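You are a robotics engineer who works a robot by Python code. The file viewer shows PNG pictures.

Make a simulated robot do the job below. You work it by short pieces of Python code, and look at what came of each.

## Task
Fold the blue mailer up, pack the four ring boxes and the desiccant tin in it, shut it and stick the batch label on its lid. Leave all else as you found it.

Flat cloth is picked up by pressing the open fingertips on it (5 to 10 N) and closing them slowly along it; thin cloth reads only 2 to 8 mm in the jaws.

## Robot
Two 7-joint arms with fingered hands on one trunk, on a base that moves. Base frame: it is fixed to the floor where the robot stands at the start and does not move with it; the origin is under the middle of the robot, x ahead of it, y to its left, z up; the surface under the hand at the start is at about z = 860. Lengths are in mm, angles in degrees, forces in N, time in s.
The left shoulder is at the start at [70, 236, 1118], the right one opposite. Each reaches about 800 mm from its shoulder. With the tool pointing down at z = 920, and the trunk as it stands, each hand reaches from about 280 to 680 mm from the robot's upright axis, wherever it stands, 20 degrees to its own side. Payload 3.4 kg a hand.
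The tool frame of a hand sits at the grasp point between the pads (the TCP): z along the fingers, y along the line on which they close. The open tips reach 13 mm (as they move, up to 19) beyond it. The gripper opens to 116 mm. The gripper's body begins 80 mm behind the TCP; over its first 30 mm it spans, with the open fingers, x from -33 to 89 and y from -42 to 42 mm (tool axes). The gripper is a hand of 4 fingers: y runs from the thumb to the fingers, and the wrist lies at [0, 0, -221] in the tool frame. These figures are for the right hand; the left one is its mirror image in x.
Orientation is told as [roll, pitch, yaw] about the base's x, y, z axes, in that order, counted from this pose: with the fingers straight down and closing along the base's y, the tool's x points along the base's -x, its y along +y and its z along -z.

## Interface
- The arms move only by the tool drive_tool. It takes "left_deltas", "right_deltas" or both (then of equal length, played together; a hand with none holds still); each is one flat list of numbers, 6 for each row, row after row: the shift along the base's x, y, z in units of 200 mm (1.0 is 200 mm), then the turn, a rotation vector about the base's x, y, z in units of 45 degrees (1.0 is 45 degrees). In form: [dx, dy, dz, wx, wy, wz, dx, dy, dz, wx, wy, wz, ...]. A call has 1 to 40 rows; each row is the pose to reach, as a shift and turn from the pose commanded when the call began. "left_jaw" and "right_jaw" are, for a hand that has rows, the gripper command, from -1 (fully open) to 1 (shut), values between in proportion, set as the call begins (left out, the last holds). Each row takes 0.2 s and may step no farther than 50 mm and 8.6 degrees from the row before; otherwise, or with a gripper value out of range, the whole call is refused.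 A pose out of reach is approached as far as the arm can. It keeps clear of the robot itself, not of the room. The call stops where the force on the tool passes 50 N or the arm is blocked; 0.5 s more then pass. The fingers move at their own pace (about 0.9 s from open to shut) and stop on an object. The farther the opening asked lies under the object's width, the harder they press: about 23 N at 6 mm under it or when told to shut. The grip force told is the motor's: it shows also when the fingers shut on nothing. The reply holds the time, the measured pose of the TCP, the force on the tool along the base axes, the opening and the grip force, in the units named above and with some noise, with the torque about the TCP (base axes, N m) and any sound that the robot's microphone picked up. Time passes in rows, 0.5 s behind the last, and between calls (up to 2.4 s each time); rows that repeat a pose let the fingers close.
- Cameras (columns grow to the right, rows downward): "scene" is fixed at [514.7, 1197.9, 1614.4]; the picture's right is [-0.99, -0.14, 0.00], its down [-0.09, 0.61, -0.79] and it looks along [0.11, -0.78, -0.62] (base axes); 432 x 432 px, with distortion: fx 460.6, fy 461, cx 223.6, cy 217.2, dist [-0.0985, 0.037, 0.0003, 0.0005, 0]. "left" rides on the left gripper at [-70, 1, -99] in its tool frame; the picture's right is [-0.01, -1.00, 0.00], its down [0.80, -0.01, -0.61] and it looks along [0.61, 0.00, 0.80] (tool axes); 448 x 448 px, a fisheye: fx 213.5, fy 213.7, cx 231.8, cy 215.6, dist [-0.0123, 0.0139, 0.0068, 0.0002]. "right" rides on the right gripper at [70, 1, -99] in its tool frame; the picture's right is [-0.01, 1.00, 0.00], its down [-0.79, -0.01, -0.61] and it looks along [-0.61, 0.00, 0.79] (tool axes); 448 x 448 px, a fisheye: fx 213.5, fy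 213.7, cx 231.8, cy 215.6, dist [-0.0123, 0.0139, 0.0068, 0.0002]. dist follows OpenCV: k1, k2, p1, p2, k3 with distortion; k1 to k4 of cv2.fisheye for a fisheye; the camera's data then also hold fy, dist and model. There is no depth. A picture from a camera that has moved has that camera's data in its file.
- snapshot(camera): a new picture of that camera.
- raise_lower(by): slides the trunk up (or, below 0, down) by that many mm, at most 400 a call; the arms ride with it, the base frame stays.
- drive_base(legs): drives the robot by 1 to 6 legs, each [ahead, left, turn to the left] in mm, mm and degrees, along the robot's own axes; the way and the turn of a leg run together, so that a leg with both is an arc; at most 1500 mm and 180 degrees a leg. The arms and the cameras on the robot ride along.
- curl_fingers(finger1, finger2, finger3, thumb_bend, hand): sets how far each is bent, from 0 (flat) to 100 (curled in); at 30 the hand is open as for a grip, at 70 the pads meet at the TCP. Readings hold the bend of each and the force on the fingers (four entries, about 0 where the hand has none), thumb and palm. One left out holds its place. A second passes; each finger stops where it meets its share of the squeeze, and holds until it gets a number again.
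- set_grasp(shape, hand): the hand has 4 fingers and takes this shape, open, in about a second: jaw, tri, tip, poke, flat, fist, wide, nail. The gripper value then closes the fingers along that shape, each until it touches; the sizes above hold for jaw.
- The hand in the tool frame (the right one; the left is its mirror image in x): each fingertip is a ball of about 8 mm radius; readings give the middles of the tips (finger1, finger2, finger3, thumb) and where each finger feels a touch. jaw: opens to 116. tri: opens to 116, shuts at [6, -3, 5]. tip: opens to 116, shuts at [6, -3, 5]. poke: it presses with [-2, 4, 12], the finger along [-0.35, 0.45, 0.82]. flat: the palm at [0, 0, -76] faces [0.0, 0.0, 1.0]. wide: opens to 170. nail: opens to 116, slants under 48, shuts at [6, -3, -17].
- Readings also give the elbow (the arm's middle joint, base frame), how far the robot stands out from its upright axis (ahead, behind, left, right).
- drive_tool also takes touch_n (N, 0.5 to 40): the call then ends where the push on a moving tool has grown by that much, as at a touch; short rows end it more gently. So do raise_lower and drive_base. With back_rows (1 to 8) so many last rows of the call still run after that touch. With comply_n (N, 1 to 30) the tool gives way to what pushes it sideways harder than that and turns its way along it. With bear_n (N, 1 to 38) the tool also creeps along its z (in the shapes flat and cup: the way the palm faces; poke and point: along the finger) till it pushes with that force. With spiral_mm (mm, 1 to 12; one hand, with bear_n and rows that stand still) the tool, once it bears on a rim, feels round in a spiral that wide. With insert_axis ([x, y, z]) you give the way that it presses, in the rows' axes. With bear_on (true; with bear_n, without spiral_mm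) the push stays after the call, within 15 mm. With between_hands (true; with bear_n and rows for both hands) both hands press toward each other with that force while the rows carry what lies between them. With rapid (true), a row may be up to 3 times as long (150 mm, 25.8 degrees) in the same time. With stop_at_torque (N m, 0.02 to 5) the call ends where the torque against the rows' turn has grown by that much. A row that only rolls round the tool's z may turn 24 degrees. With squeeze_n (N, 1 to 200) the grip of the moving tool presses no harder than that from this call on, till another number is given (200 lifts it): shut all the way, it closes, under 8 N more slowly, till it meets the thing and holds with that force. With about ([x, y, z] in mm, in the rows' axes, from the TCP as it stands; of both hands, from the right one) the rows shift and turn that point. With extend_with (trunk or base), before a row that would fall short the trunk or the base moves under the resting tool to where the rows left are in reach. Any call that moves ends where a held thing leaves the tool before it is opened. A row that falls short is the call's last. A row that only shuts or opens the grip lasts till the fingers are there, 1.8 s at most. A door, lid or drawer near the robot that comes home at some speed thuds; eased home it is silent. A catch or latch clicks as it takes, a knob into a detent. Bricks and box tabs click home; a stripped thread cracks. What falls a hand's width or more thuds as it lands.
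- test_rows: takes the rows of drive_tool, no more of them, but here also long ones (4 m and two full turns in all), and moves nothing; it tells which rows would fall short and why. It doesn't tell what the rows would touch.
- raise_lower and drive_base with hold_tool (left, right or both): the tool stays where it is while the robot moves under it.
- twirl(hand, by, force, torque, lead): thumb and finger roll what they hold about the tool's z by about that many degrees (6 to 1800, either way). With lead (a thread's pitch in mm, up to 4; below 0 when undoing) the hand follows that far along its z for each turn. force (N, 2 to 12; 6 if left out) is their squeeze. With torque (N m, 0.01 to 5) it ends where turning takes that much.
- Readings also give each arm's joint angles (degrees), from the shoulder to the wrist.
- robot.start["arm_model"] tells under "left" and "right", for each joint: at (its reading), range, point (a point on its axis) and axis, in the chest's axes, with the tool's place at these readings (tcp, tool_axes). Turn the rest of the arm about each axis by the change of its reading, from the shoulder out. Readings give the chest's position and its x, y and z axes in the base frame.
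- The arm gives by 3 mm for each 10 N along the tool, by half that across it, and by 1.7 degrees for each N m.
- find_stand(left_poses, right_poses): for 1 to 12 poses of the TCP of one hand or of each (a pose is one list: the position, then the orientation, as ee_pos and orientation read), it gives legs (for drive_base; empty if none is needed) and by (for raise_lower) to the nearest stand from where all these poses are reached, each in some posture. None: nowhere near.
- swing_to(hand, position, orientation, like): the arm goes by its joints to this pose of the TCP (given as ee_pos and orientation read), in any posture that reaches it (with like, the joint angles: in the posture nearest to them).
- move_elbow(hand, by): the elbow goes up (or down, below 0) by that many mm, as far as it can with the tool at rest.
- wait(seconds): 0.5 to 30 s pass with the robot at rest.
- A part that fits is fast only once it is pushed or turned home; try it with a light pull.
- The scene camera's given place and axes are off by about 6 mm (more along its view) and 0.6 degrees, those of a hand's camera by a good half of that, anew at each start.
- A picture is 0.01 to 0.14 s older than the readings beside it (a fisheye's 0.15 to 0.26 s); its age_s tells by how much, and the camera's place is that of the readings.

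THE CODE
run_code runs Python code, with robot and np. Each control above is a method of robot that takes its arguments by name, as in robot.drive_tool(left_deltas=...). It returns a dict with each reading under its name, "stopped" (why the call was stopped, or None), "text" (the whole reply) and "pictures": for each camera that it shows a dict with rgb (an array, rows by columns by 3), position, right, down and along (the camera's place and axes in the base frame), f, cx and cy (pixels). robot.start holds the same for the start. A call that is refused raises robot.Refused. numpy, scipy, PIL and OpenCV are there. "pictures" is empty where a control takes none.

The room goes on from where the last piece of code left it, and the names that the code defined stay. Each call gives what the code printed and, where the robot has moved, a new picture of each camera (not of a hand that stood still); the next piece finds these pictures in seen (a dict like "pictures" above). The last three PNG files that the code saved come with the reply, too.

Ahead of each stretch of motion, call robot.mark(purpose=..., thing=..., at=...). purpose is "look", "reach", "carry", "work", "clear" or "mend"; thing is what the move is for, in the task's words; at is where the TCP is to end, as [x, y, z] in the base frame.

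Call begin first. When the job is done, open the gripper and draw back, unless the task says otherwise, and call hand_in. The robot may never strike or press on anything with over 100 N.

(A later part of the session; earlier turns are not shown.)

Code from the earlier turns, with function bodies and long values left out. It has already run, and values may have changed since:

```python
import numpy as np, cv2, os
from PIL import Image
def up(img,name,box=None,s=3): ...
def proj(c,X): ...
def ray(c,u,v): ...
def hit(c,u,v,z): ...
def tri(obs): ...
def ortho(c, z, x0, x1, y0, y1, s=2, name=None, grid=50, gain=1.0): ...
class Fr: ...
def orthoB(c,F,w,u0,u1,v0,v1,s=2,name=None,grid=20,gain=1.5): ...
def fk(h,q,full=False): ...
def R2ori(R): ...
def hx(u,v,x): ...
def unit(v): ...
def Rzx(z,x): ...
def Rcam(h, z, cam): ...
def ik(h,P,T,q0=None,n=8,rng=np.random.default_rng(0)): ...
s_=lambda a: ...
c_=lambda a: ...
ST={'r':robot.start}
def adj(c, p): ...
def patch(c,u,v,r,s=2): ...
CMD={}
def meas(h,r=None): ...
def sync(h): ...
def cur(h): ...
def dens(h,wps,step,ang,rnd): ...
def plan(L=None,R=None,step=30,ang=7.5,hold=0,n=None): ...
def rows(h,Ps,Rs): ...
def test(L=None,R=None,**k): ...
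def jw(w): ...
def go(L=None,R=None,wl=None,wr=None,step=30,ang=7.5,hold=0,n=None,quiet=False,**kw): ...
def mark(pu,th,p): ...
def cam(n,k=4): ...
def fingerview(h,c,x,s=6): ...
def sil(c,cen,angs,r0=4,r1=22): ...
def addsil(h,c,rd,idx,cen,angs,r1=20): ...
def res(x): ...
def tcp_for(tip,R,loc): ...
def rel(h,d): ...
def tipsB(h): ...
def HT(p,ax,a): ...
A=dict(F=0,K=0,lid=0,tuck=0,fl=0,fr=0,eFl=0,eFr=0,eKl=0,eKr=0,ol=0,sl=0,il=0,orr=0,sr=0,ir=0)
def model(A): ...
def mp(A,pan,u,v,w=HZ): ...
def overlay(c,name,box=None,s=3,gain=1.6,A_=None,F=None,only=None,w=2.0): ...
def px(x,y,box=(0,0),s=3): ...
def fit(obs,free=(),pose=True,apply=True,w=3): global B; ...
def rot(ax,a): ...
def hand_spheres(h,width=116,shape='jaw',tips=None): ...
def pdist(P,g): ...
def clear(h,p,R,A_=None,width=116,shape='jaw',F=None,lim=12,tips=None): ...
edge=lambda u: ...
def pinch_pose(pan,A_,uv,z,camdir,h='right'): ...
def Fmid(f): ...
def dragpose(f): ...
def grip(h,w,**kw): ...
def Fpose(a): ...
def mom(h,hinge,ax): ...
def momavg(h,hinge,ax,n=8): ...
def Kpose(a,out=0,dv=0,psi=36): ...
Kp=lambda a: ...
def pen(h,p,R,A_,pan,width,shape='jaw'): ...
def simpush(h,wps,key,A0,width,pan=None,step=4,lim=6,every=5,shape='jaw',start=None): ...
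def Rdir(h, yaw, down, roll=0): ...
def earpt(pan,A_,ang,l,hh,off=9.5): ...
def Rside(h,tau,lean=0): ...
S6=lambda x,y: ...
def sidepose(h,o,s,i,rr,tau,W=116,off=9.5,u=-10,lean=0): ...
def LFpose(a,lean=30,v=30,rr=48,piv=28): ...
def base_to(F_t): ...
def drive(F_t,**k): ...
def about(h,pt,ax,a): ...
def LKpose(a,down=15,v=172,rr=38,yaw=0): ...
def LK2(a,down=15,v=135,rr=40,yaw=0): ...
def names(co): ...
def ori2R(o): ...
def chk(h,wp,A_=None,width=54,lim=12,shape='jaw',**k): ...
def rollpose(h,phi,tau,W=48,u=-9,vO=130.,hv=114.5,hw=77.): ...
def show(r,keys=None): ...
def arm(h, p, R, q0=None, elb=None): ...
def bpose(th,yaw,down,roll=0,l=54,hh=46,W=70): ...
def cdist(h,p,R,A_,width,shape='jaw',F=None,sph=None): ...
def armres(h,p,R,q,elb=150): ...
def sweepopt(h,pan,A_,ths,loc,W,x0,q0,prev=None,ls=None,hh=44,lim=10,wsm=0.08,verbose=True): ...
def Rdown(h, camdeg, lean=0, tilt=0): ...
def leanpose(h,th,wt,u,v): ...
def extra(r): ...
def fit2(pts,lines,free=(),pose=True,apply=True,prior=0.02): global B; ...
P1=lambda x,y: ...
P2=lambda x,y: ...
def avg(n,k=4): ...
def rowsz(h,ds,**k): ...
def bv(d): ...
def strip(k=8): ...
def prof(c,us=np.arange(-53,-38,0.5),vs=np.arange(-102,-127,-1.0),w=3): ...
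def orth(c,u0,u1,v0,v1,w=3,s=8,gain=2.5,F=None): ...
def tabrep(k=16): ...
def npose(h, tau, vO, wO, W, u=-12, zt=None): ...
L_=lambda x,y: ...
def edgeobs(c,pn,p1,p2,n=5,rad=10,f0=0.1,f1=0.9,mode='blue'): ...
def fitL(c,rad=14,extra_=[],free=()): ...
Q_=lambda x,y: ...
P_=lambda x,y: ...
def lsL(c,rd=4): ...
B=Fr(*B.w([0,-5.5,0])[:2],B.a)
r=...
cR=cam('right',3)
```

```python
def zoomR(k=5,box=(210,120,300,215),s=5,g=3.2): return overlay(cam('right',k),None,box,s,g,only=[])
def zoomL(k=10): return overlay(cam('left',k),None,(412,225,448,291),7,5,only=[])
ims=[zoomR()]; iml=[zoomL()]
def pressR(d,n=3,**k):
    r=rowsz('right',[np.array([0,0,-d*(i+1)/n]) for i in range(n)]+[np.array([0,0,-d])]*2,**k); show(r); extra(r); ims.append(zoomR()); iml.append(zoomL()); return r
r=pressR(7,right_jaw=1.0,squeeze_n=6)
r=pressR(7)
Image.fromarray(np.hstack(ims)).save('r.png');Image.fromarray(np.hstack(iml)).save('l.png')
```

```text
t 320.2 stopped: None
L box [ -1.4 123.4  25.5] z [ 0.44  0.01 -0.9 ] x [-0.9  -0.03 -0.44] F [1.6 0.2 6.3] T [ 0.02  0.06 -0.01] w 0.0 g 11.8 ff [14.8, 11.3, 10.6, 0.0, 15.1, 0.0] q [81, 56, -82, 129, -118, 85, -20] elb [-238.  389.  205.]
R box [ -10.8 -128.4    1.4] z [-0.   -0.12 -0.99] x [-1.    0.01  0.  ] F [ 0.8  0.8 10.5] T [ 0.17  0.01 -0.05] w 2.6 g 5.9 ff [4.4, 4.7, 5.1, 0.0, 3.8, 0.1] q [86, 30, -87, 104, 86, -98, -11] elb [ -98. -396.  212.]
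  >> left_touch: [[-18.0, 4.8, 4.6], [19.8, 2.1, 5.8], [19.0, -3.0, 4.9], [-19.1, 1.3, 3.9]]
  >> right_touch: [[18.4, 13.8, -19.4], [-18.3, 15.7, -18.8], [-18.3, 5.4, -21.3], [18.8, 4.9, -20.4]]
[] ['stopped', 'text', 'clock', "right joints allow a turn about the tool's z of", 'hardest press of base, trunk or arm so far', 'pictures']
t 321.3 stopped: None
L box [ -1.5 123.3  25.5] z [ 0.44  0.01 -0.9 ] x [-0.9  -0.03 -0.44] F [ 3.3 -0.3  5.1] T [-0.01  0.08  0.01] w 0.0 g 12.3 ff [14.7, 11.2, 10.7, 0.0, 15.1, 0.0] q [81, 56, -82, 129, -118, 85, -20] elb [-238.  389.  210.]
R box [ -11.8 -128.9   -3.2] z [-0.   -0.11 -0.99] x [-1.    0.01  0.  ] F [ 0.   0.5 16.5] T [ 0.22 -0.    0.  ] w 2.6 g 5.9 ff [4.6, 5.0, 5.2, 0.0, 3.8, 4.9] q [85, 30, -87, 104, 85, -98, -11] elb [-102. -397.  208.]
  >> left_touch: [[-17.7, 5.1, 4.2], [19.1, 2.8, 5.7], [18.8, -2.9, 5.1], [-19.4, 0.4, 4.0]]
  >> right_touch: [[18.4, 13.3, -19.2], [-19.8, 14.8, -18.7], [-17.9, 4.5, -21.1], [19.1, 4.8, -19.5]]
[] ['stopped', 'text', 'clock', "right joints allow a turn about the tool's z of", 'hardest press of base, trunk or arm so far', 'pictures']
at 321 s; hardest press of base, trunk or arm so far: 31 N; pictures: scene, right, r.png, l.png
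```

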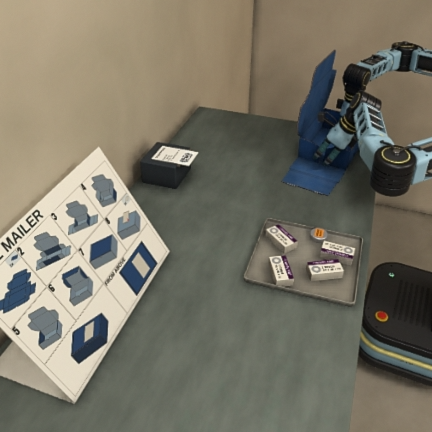

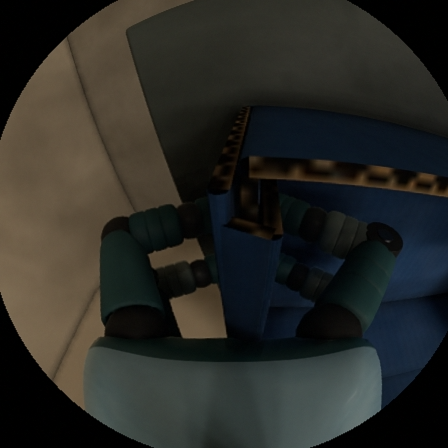

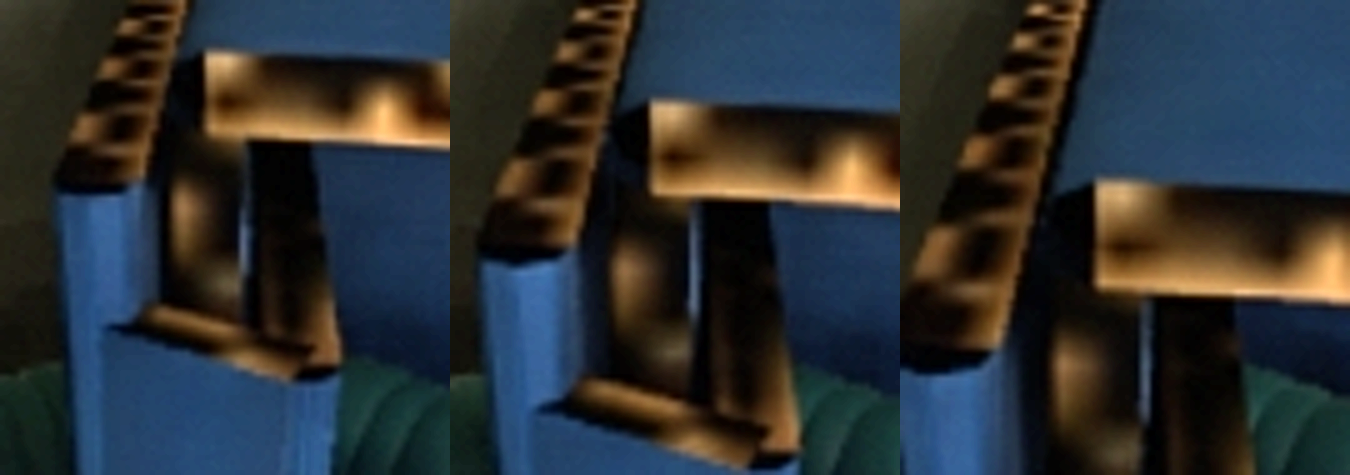

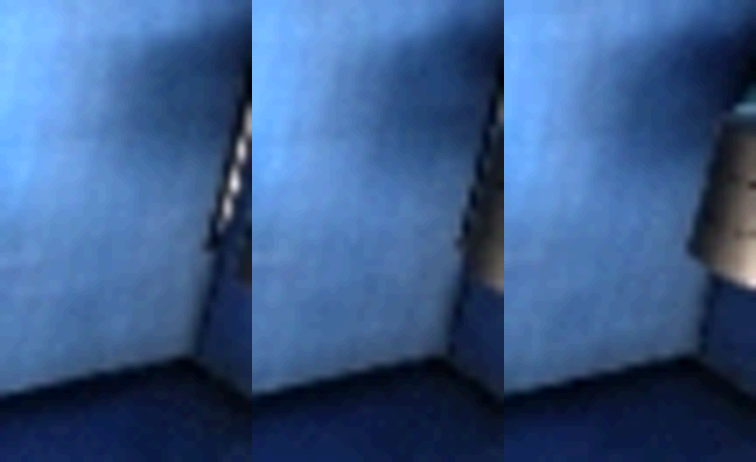

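```python
def zoomR(k=5,box=(205,150,305,270),s=4,g=4): return overlay(cam('right',k),None,box,s,g,only=[])
ims=[zoomR()]; iml=[]
r=pressR(6)
r=pressR(6)
Image.fromarray(np.hstack(ims)).save('r.png'); print(tipsB('right'))
```

```text
t 322.4 stopped: None
L box [ -1.7 123.4  25.5] z [ 0.44  0.01 -0.9 ] x [-0.9  -0.03 -0.44] F [ 2.6 -0.8  5.7] T [ 0.03  0.06 -0.01] w 0.0 g 11.9 ff [14.7, 11.1, 10.7, 0.0, 15.0, 0.1] q [81, 56, -82, 129, -118, 84, -20] elb [-238.  389.  210.]
R box [ -11.6 -130.    -5.3] z [-0.   -0.11 -0.99] x [-1.    0.01  0.  ] F [-0.7  0.5 29.7] T [0.28 0.08 0.01] w 2.6 g 5.7 ff [4.1, 4.8, 5.6, 0.1, 3.6, 17.0] q [85, 30, -87, 104, 85, -97, -12] elb [-100. -396.  213.]
  >> left_touch: [[-18.2, 5.3, 4.5], [18.3, 1.7, 5.6], [18.6, -3.4, 5.3], [-19.3, 1.5, 3.4]]
  >> right_touch: [[17.7, 13.3, -19.7], [-19.0, 15.4, -17.4], [-17.8, 5.5, -20.0], [19.3, 4.7, -19.8]]
[] ['stopped', 'text', 'clock', "right joints allow a turn about the tool's z of", 'hardest press of base, trunk or arm so far', 'pictures']
t 323.5 stopped: None
L box [ -2.  123.5  25.5] z [ 0.44  0.01 -0.9 ] x [-0.9  -0.03 -0.44] F [ 3.2 -0.3  4.9] T [0.01 0.08 0.  ] w 0.0 g 11.8 ff [14.6, 10.7, 10.6, 0.1, 14.9, 0.1] q [81, 56, -82, 128, -118, 84, -20] elb [-238.  390.  208.]
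R box [ -12.1 -129.5   -6.1] z [ 0.   -0.1  -0.99] x [-1.    0.01 -0.  ] F [ 2.2 -0.7 40.6] T [ 0.39  0.18 -0.04] w 2.6 g 6.0 ff [5.3, 6.4, 6.5, 0.0, 4.5, 26.7] q [85, 30, -87, 104, 84, -97, -12] elb [-102. -398.  210.]
  >> left_touch: [[-18.5, 5.2, 4.3], [19.3, 2.7, 4.6], [19.5, -2.3, 5.1], [-19.3, 1.7, 4.5]]
  >> right_touch: [[19.0, 15.1, -17.1], [-19.4, 17.0, -16.3], [-18.2, 5.2, -19.8], [18.8, 4.3, -19.2]]
  >> heard: click, click
['heard: click, click'] ['stopped', 'text', 'clock', "right joints allow a turn about the tool's z of", 'heard', 'hardest press of base, trunk or arm so far', 'pictures']
[[ -31.1 -106.6   11.2]
 [   6.5 -106.3   11.6]
 [   6.3 -128.3   13.8]
 [ -31.8 -130.1   12.5]]
at 324 s; hardest press of base, trunk or arm so far: 31 N; pictures: scene, r.png
```

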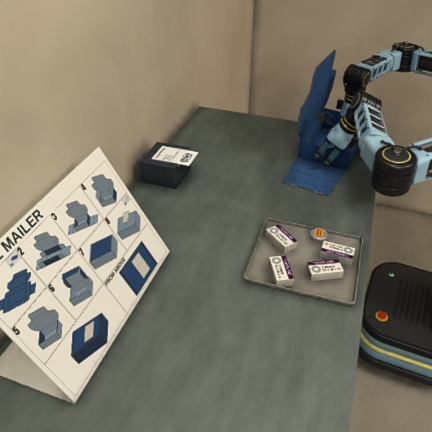

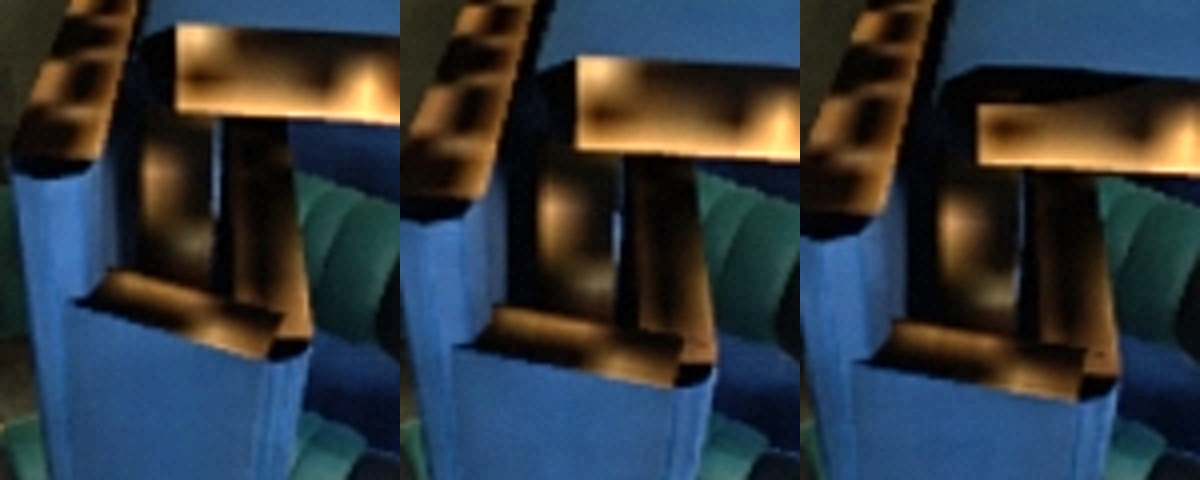

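```python
CMD['right']=(CMD['right'][0]+np.array([0,0,-26.]),CMD['right'][1]); print(cur('right')[0])
A.update(orr=90,sr=90,ir=90,F=87.5,K=89.5,eFr=90,eKr=90)
def RL(tau,lean=0): return rot([0,-1,0],lean)@Rcam('left',[0,-s_(tau),-c_(tau)],[1,0,0])
HS,ZT=30.,-11.5
TIP50=[(19,HS,ZT),(-19,HS,ZT),(-19,-HS,ZT),(19,-HS,ZT)]
def lpose(vO,wO,tau,u=-36,hs=HS,zt=ZT):
    t=np.array([vO,wO])+np.array([-c_(tau),s_(tau)])*hs-zt*np.array([-s_(tau),-c_(tau)])
    return np.array([u,t[0],t[1]]),RL(tau)
def arc1(al,r_=132): return 120.5+r_*c_(al)+9.5*s_(al),1.5+r_*s_(al)-9.5*c_(al)
def arc2(ph,rr): return 116.5-rr*s_(ph)+9.5*c_(ph),77.5+rr*c_(ph)+9.5*s_(ph)
def lroll(ph,tau,vO=130):
    vI=vO-2*HS*c_(tau); rr=(114.5+9.5*c_(ph)-vI)/s_(ph); wI=77.5+rr*c_(ph)+9.5*s_(ph)
    return (vO,wI-2*HS*s_(tau),tau),rr
PL=[((292,13,35),dict(ol=0)),((252,13,35),dict(ol=15))]+[((*arc1(a_),35-a_/9),dict(ol=a_)) for a_ in (25,40,55,70,85)]+[((*arc2(p_,56),t_),dict(ol=90,sl=p_/2,il=p_/2)) for p_,t_ in ((15,25),(40,25),(65,25),(90,25),(105,25))]
PL+=[((*arc2(80,38),45),dict(ol=90,sl=40,il=40)),((*arc2(52,15),55),dict(ol=90,sl=25,il=25)),((129.5,80,56),dict(ol=90,sl=22,il=23)),((130,56,54),dict(ol=90,sl=25,il=28))]
for ph,t_ in ((80,36),(95,26),(110,17),(125,8),(137,0)):
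    o,rr=lroll(ph,t_); print(ph,t_,np.round(o),round(rr)); PL.append((o,dict(ol=90,sl=45,il=ph-45)))
B0=B; B=Fr(*B0.w([0,35,0])[:2],B0.a)
q=None
for o,a_ in PL:
    p,R=lpose(*o); a2=dict(A,**a_); q,e,el=arm('left',p,R,q)
    print(np.round(o),p.round(),q.round().astype(int),round(e,1),el.round(),clear('left',p,R,a2,tips=TIP50,lim=7))
B=B0
```

```text
[ -12.47508176 -129.60194439  -22.50537833]
80 36 [130.  58.  36.] 35
95 26 [130.  57.  26.] 38
110 17 [130.  55.  17.] 41
125 8 [130.  50.   8.] 47
137 0 [130.  44.   0.] 55
[292  13  35] [-36. 261.  21.] [ 82  78 -86  90 -57  83 -86] 0.0 [-340.  400.  223.] [('table', 'tip0', 5.0)]
[252  13  35] [-36. 221.  21.] [ 80  77 -84  97 -58  79 -79] 0.0 [-336.  399.  220.] [('table', 'tip0', 5.0)]
[244.  49.  32.] [-36. 213.  55.] [ 89  77 -88 100 -59  82 -74] 0.0 [-333.  398.  232.] [('il', 'tip0', 0.0)]
[228.  79.  31.] [-36. 196.  84.] [ 97  75 -91 102 -59  84 -68] 0.0 [-326.  396.  243.] [('il', 'tip0', 0.0)]
[204. 104.  29.] [-36. 172. 109.] [103  73 -93 104 -58  85 -62] 0.0 [-315.  392.  255.] [('il', 'tip0', -0.0)]
[175. 122.  27.] [-36. 143. 126.] [107  69 -94 106 -58  84 -56] 0.0 [-300.  385.  267.] [('il', 'tip0', 0.0)]
[141. 132.  26.] [-36. 109. 135.] [109  64 -94 108 -59  83 -50] 0.0 [-282.  375.  278.] [('il', 'tip0', 0.0)]
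[111. 134.  25.] [-36.  79. 136.] [109  60 -94 109 -59  81 -45] 0.0 [-266.  365.  283.] [('il', 'tip0', -4.1)]
[ 88. 127.  25.] [-36.  56. 129.] [107  57 -92 110 -61  79 -41] 0.0 [-253.  358.  281.] [('il', 'tip0', -3.7)]
[ 70. 110.  25.] [-36.  38. 112.] [103  55 -91 111 -64  77 -39] 0.0 [-242.  352.  273.] [('il', 'tip0', -2.9)]
[60. 87. 25.] [-36.  28.  89.] [ 98  54 -89 112 -68  75 -37] 0.0 [-237.  350.  260.] [('il', 'tip0', -2.1)]
[60. 72. 25.] [-36.  28.  74.] [ 95  54 -89 113 -70  74 -37] 0.0 [-236.  350.  251.] [('sl', 'prox0', 4.1), ('il', 'tip0', -1.7)]
[81. 93. 45.] [-36.  51. 107.] [ 84  66 -78 111 -54  69 -54] 0.0 [-284.  380.  224.] [('sl', 'mid0', 5.2), ('il', 'tip0', -2.4)]
[111.  94.  55.] [-36.  84. 112.] [ 77  72 -74 107 -43  69 -68] 0.0 [-313.  391.  216.] [('sl', 'mid0', 3.4), ('il', 'tip0', -3.9)]
[130.  80.  56.] [-36. 103.  98.] [ 75  74 -74 105 -41  70 -73] 0.0 [-321.  394.  213.] [('eFl', 'tip0', 5.4), ('ol', 'tip0', 1.0), ('sl', 'tip0', 0.7), ('il', 'tip0', 2.6)]
[130  56  54] [-36. 103.  74.] [ 71  73 -74 105 -45  69 -74] 0.0 [-320.  393.  206.] [('eFl', 'tip0', 3.3), ('ol', 'tip0', -0.0), ('il', 'tip2', -4.5)]
[130.  58.  36.] [-36.  99.  66.] [ 85  69 -82 110 -61  73 -57] 0.0 [-297.  386.  225.] [('eFl', 'tip0', 3.3), ('ol', 'tip0', -0.0), ('il', 'tip2', -2.3)]
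[130.  57.  26.] [-36.  98.  60.] [ 92  65 -88 112 -68  76 -49] 0.0 [-279.  378.  239.] [('eFl', 'tip0', 3.3), ('ol', 'tip0', -0.0), ('il', 'tip2', -2.0)]
[130.  55.  17.] [-36.  98.  53.] [ 98  60 -93 113 -73  79 -43] 0.0 [-262.  367.  252.] [('eFl', 'tip0', 3.3), ('ol', 'tip0', -0.0), ('il', 'tip2', -1.5)]
[130.  50.   8.] [-36.  99.  43.] [102  55 -99 113 -78  82 -38] 0.0 [-243.  353.  266.] [('eFl', 'tip0', 3.3), ('ol', 'tip0', -0.0), ('il', 'tip2', -0.9)]
[130.  44.   0.] [-36. 100.  32.] [ 105   50 -103  113  -82   85  -33] 0.0 [-225.  338.  278.] [('eFl', 'tip0', 3.3), ('ol', 'tip0', -0.0), ('il', 'tip2', -0.4)]
at 324 s; hardest press of base, trunk or arm so far: 31 N; pictures: none, as the robot has not moved
```

```python
cS=cam('scene',12); cL=cam('left',8)
for rd in (10,4): fit2([],lsL(cL,rd),free=())
print(B.o,B.a)
overlay(cS,'s.png',(280,35,390,205),7,1.8,only=['lid','tuck','fl','fr','K','ol','il'],w=1.5)
overlay(cS,'s2.png',(280,35,390,205),7,1.8,only=[],w=1.5)
overlay(cL,'l.png',None,2.5,2.5,w=3)
```

```text
fit [ 3.2 -0.   1.4] {} res [ 0.3 -0.3  0.3 -0.1 -0.   0.3  0.3  0.4  0.7  0.  -0.4 -0.4  0.4 -1.  -0.8]
fit [0. 0. 0.] {} res [ 0.2 -0.  -0.  -0.  -0.   0.3  0.5  0.3  0.5 -0.2 -0.2 -0.2  0.3 -0.9 -0.7]
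[ 327.01532807 -158.54344215  860.        ] -19.93028698882079
at 324 s; hardest press of base, trunk or arm so far: 31 N; pictures: s.png, s2.png, l.png
```

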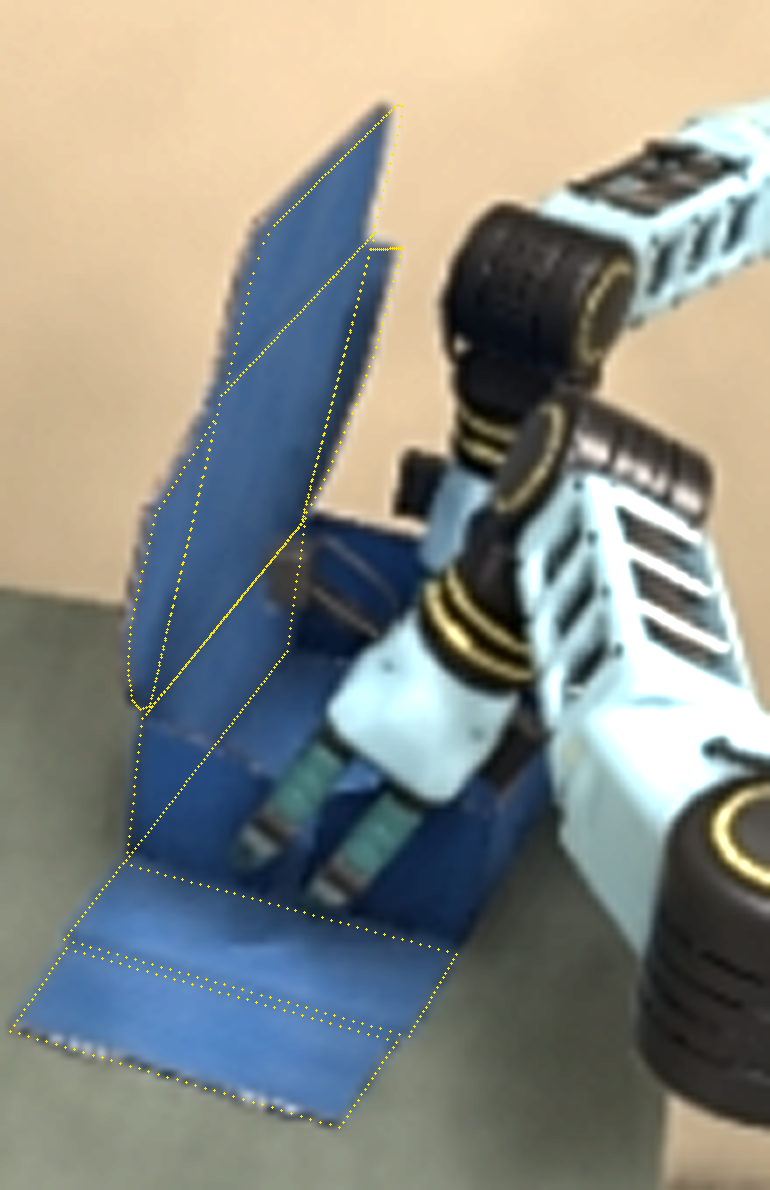

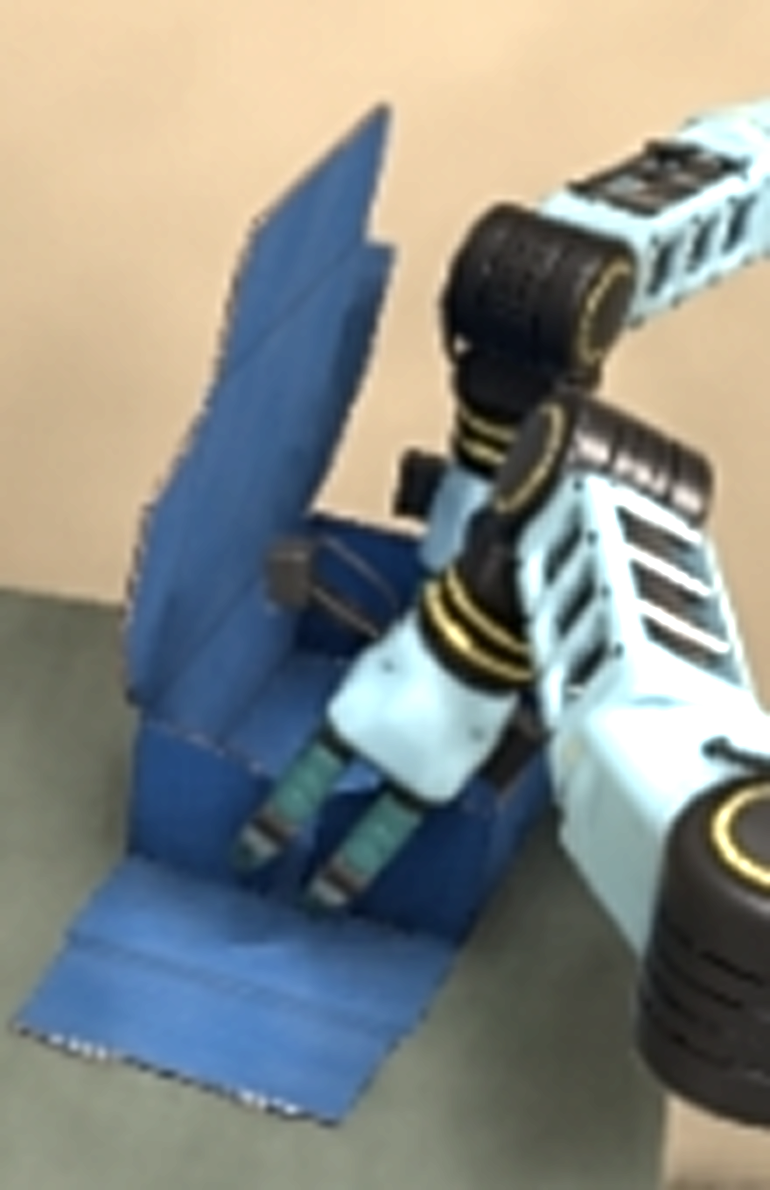

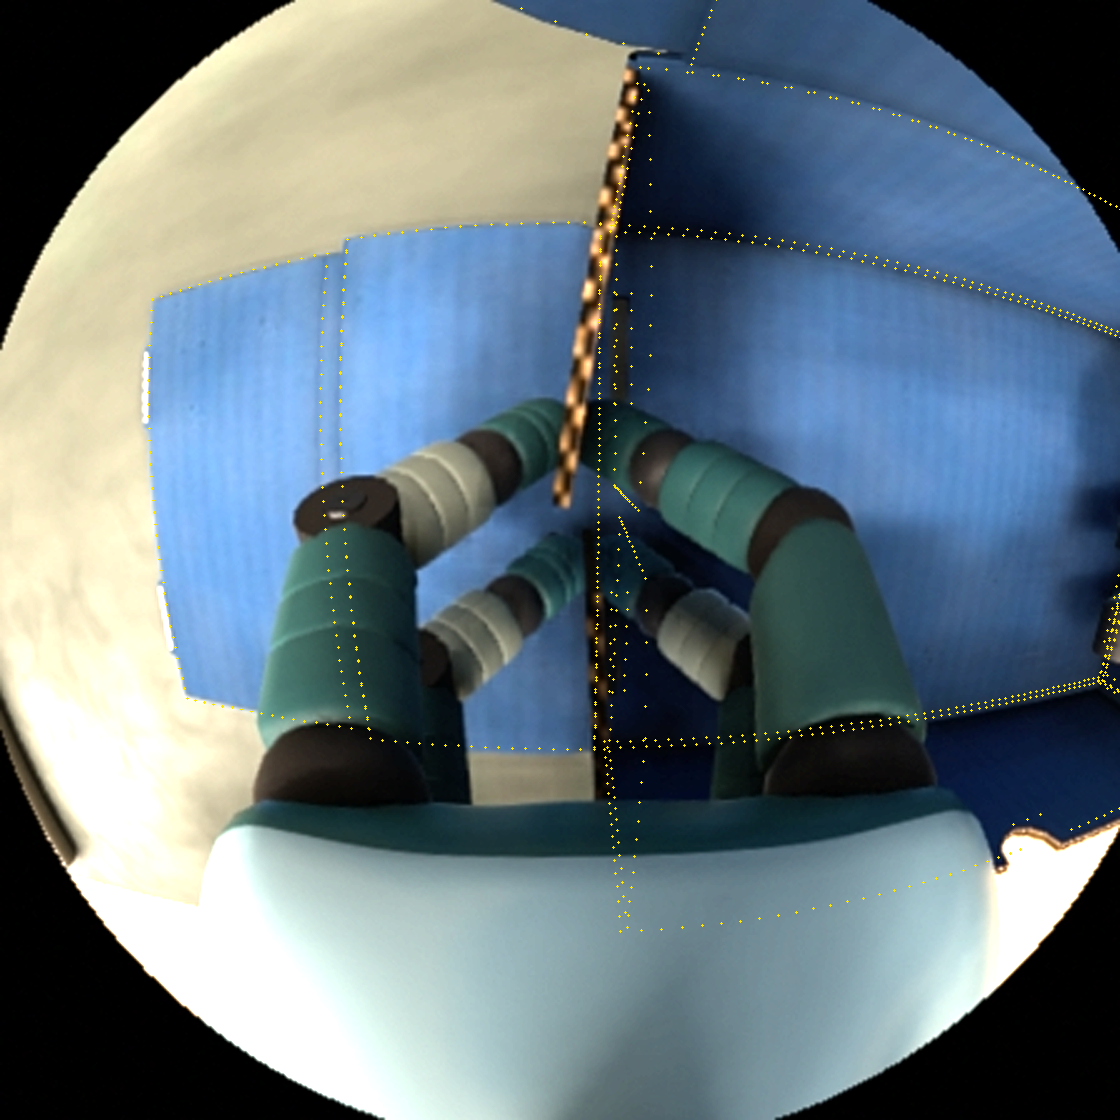

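```python
B=B0; A.update(lid=5)
def lidtip(beta,r_=115,v=70,lean=42):
    # upper fingertips on the lid's inner face, lid leaning back by beta
    R_=Rdown('left',0,lean); tip=np.array([77.5+r_*s_(beta)-9.5*c_(beta),v,74.5+r_*c_(beta)+9.5*s_(beta)])
    loc=np.array([-19,0,5.]); return tip-R_@loc,R_
pL,RLc=cur('left'); print(pL)
wpL=[(np.array([-6,122,70.]),RLc),(np.array([-5,112,115.]),Rdown('left',0,32)),lidtip(-14)]
print(wpL[-1][0], (Rdown('left',0,42)@[-19,0,5.]))
chk('left',wpL,width=30,lim=8)
wp2=[lidtip(b_) for b_ in (-5,5,15,25,35)]
test(L=wpL+wp2)
q=None
for p,R in wpL+wp2: q,e,el=arm('left',p,R,q); print(p.round(),q.round(),round(e,1),el.round())
```

```text
[ -0.55476817 123.299485    23.31055599]
[ 22.99576789  70.         174.78799312] [17.46540472  0.          8.99775739]
rows 6
TEST 9 every row is in reach
left fingertips at the last pose, as now bent (base frame): [[479.0, -131.0, 1035.0], [451.0, -125.0, 1009.0], [446.0, -138.0, 1009.0], [474.0, -144.0, 1035.0]]
[ -6. 122.  70.] [ 104.   56.  -98.  128. -105.   79.  -18.] 0.0 [-246.  389.  273.]
[ -5. 112. 115.] [ 112.   55.  -97.  131. -104.   80.  -17.] 0.0 [-251.  388.  295.]
[ 23.  70. 175.] [ 119.   45.  -98.  126. -106.   79.  -11.] 0.0 [-230.  356.  334.]
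[ 41.  70. 179.] [ 119.   44.  -98.  122. -107.   78.  -13.] 0.0 [-225.  351.  333.]
[ 61.  70. 181.] [ 117.   42.  -97.  118. -107.   77.  -16.] 0.0 [-217.  345.  330.]
[ 81.  70. 179.] [ 115.   41.  -97.  113. -108.   76.  -18.] 0.0 [-209.  339.  326.]
[100.  70. 174.] [ 113.   39.  -97.  109. -109.   75.  -20.] 0.0 [-201.  333.  320.]
[118.  70. 165.] [ 111.   37.  -97.  105. -111.   73.  -22.] 0.0 [-194.  327.  313.]
at 324 s; hardest press of base, trunk or arm so far: 31 N; pictures: scene
```

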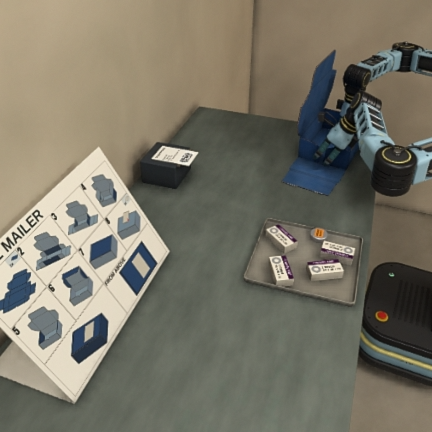

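```python
mark('clear','left ears of the blue mailer',wpL[0][0])
r=go(L=[(pL+[0,0,5],RLc)],R=[(rel('right',[0,0,8]),None)],wl=22,wr=0,squeeze_n=200,n=1,quiet=True)
mark('work','lid of the blue mailer',wp2[-1][0])
r=go(L=wpL+wp2,step=17)
extra(r)
cS=cam('scene',4);overlay(cS,'s.png',(250,35,390,205),5,1.8,only=[],w=1.5)
```

```text
off left 2.7 0.3
t 328.2 stopped: None
L box [116.1  69.  167.5] z [ 0.67  0.   -0.74] x [-0.74 -0.   -0.67] F [-3.   0.   0.4] T [ 0.01 -0.01  0.01] w 21.7 g 0.0 ff [1.3, 0.0, 0.0, 0.0, 1.3, 0.0] q [94, 37, -77, 107, -120, 85, -26] elb [-177.  328.  258.]
R box [ -12.1 -129.2   -5.9] z [-0.   -0.11 -0.99] x [-1.  0.  0.] F [ 1.1 -1.7 20.9] T [ 0.34  0.04 -0.06] w 1.8 g 22.7 ff [16.3, 16.4, 18.1, 0.0, 16.0, 23.5] q [85, 30, -88, 104, 85, -96, -11] elb [-100. -396.  216.]
  >> left_touch: [[-23.0, 20.0, 13.8], -, -, [-23.0, -20.4, 13.6]]
  >> right_touch: [[18.0, 14.7, -19.3], [-18.8, 14.6, -19.4], [-18.3, 5.1, -20.9], [18.9, 4.1, -20.5]]
[] ['stopped', 'text', 'clock', "left joints allow a turn about the tool's z of", 'hardest press of base, trunk or arm so far', 'pictures']
at 328 s; hardest press of base, trunk or arm so far: 31 N; pictures: scene, left, s.png
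```

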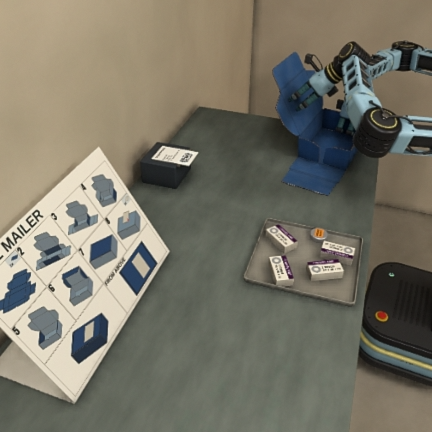

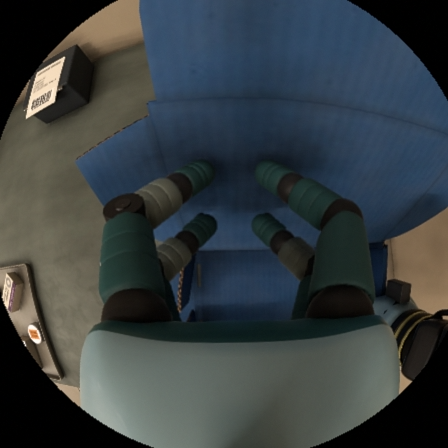

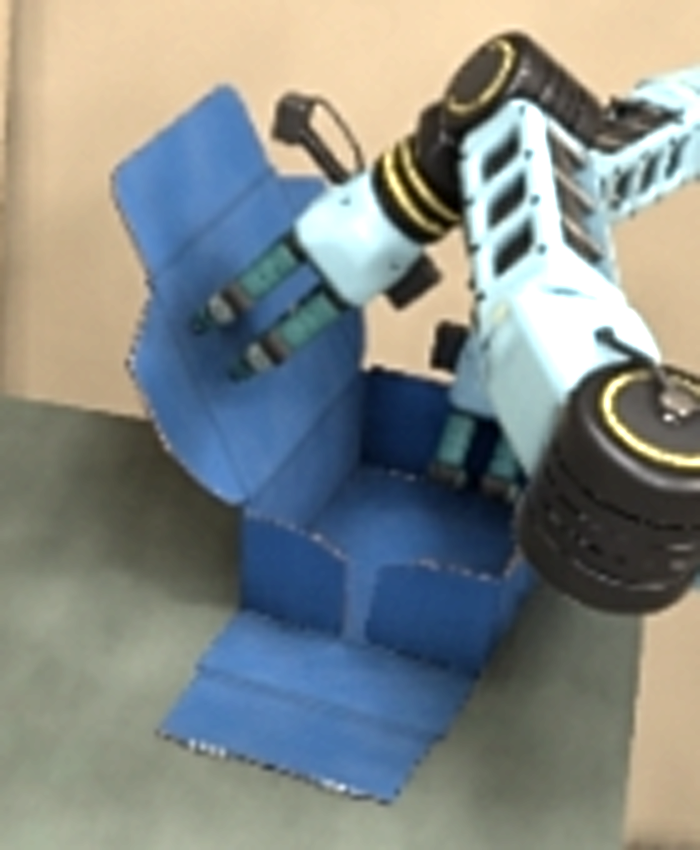

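```python
wp=[(np.array([40,95,180.]),Rdown('left',0,34)),(np.array([-25,215,140.]),RL(18,10))]
chk('left',wp[1:],width=22,lim=3,A_=dict(A,lid=-40))
mark('reach','left side panel of the blue mailer',[-36,296,21])
r=go(L=wp,step=32)
r=robot.set_grasp(shape='nail',hand='left'); ST['r']=r
cS=cam('scene',8); cL=cam('left',6)
overlay(cS,'s.png',(260,35,390,205),6,1.8,only=['lid','tuck','fl','fr','K','ol','il'],w=1.5)
overlay(cL,'l.png',None,2.5,2.5,only=[])
```

```text
rows 7
  off left 3.2 0.0
t 331.1 stopped: None
L box [-23.9 216.2 137.3] z [ 0.17 -0.31 -0.94] x [-0.98  0.   -0.17] F [ 0.6 -0.2  0.3] T [ 0.02 -0.02  0.  ] w 22.6 g 0.1 ff [0.0, 0.1, 0.1, 0.0, 0.0, 0.1] q [84, 72, -63, 112, -75, 92, -54] elb [-307.  423.  239.]
R box [ -12.1 -129.2   -5.9] z [-0.   -0.11 -0.99] x [-1.  0.  0.] F [ 1.7 -0.3 21.1] T [ 0.31  0.   -0.06] w 1.8 g 23.3 ff [16.7, 16.9, 17.7, 0.0, 15.8, 23.0] q [85, 30, -88, 104, 85, -96, -11] elb [-102. -397.  213.]
  >> right_touch: [[18.4, 14.2, -20.1], [-18.9, 13.5, -18.9], [-17.9, 4.9, -21.2], [18.6, 4.2, -20.4]]
at 332 s; hardest press of base, trunk or arm so far: 31 N; pictures: scene, left, s.png, l.png
```

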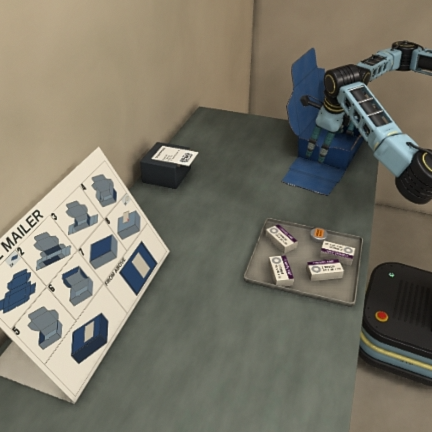

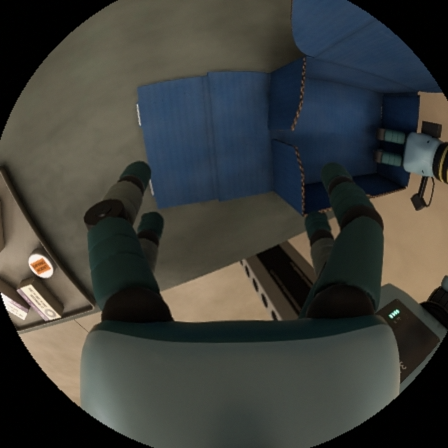

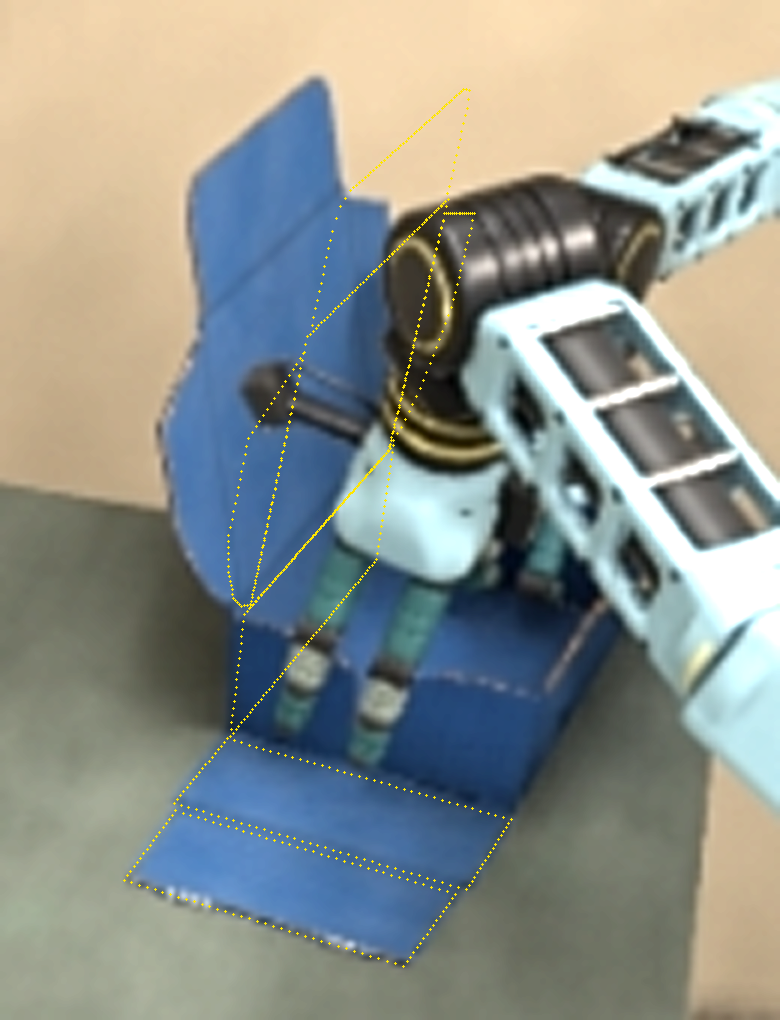

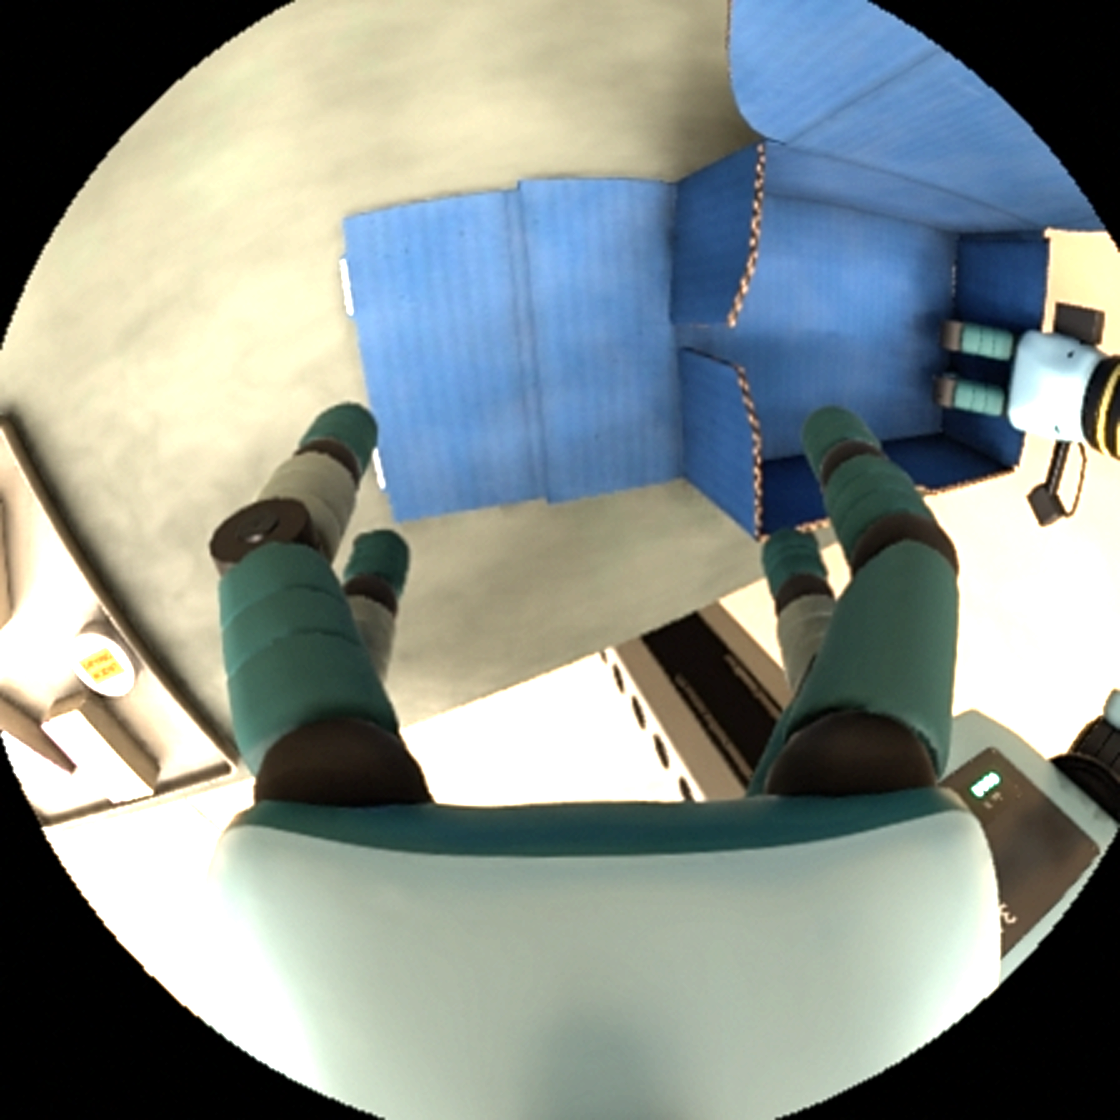

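```python
A.update(lid=-13,K=87,F=86)
pR,RR=cur('right'); print(pR)
pR0=pR+[0,0,7]
piv=np.array([0,-122,0.]); Rx=rot([1,0,0],5.5)
pR1=piv+Rx@(pR0-piv)+[0,35,0]
Bold=B; Bnew=Fr(*B.w([0,35,0])[:2],B.a)
pS,RS=lpose(296,14,42,u=-22); pS=pS+[0,35,0]
wpL=[(pS+[0,22,62],RL(34)),(pS+[0,8,18],RL(42)),(pS,RS)]
wpR=[(pR0,RR),(pR0+[0,18,0],RR),(pR1,Rx@RR)]
print(pS, B.w(pS)); test(L=wpL,R=wpR)
mark('reach','left side panel of the blue mailer',pS)
r=go(L=wpL,R=wpR,wl=50,step=22)
B=Bnew; print(tipsB('left'),r['left_fingertips'])
cL=cam('left',6); overlay(cL,'l.png',None,2.5,2.0,only=[])
cS=cam('scene',4); overlay(cS,'s.png',(250,35,400,235),5,1.8,only=[])
```

```text
[ -12.37083385 -129.52614612  -13.81288464]
[-22.         301.01065326  25.5277527 ] [412.77980359 131.09963931 885.5277527 ]
TEST 7 every row is in reach
left fingertips at the last pose, as now bent (base frame): [[447.0, 165.0, 840.0], [411.0, 179.0, 839.0], [376.0, 90.0, 924.0], [411.0, 77.0, 926.0]]
right fingertips at the last pose, as now bent (base frame): [[268.0, -216.0, 872.0], [304.0, -229.0, 872.0], [297.0, -247.0, 872.0], [261.0, -234.0, 871.0]]
t 335.0 stopped: None
L box [-22.7 300.5  26.3] z [-0.   -0.67 -0.74] x [-1.  0.  0.] F [-0.6 -0.  -0.3] T [ 0.02  0.02 -0.03] w 50.3 g 0.1 ff [0.0, 0.0, 0.0, 0.0, 0.1, 0.1] q [65, 76, -67, 84, -54, 87, -90] elb [-332.  433.  204.]
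R box [-10.9 -95.2  -5.9] z [-0.   -0.03 -1.  ] x [-1.  0.  0.] F [ 1.9 -2.1  4.4] T [-0.08  0.08  0.01] w 1.2 g 22.6 ff [15.5, 15.9, 18.4, 0.1, 17.2, 8.6] q [84, 27, -86, 102, 85, -94, -10] elb [ -98. -383.  210.]
  >> right_touch: [[17.8, 13.1, -19.9], [-19.2, 13.8, -19.3], [-18.6, 4.9, -19.2], [19.3, 4.3, -19.9]]
[[ -3.6 296.3  15. ]
 [-41.7 296.8  15.4]
 [-41.6 251.8  55.6]
 [ -3.5 251.6  55.4]] [[-19.1, 30.4, -12.3], [19.0, 30.5, -12.9], [18.8, -29.8, -12.5], [-19.3, -29.8, -12.3]]
at 335 s; hardest press of base, trunk or arm so far: 31 N; pictures: scene, right, left, l.png, s.png
```

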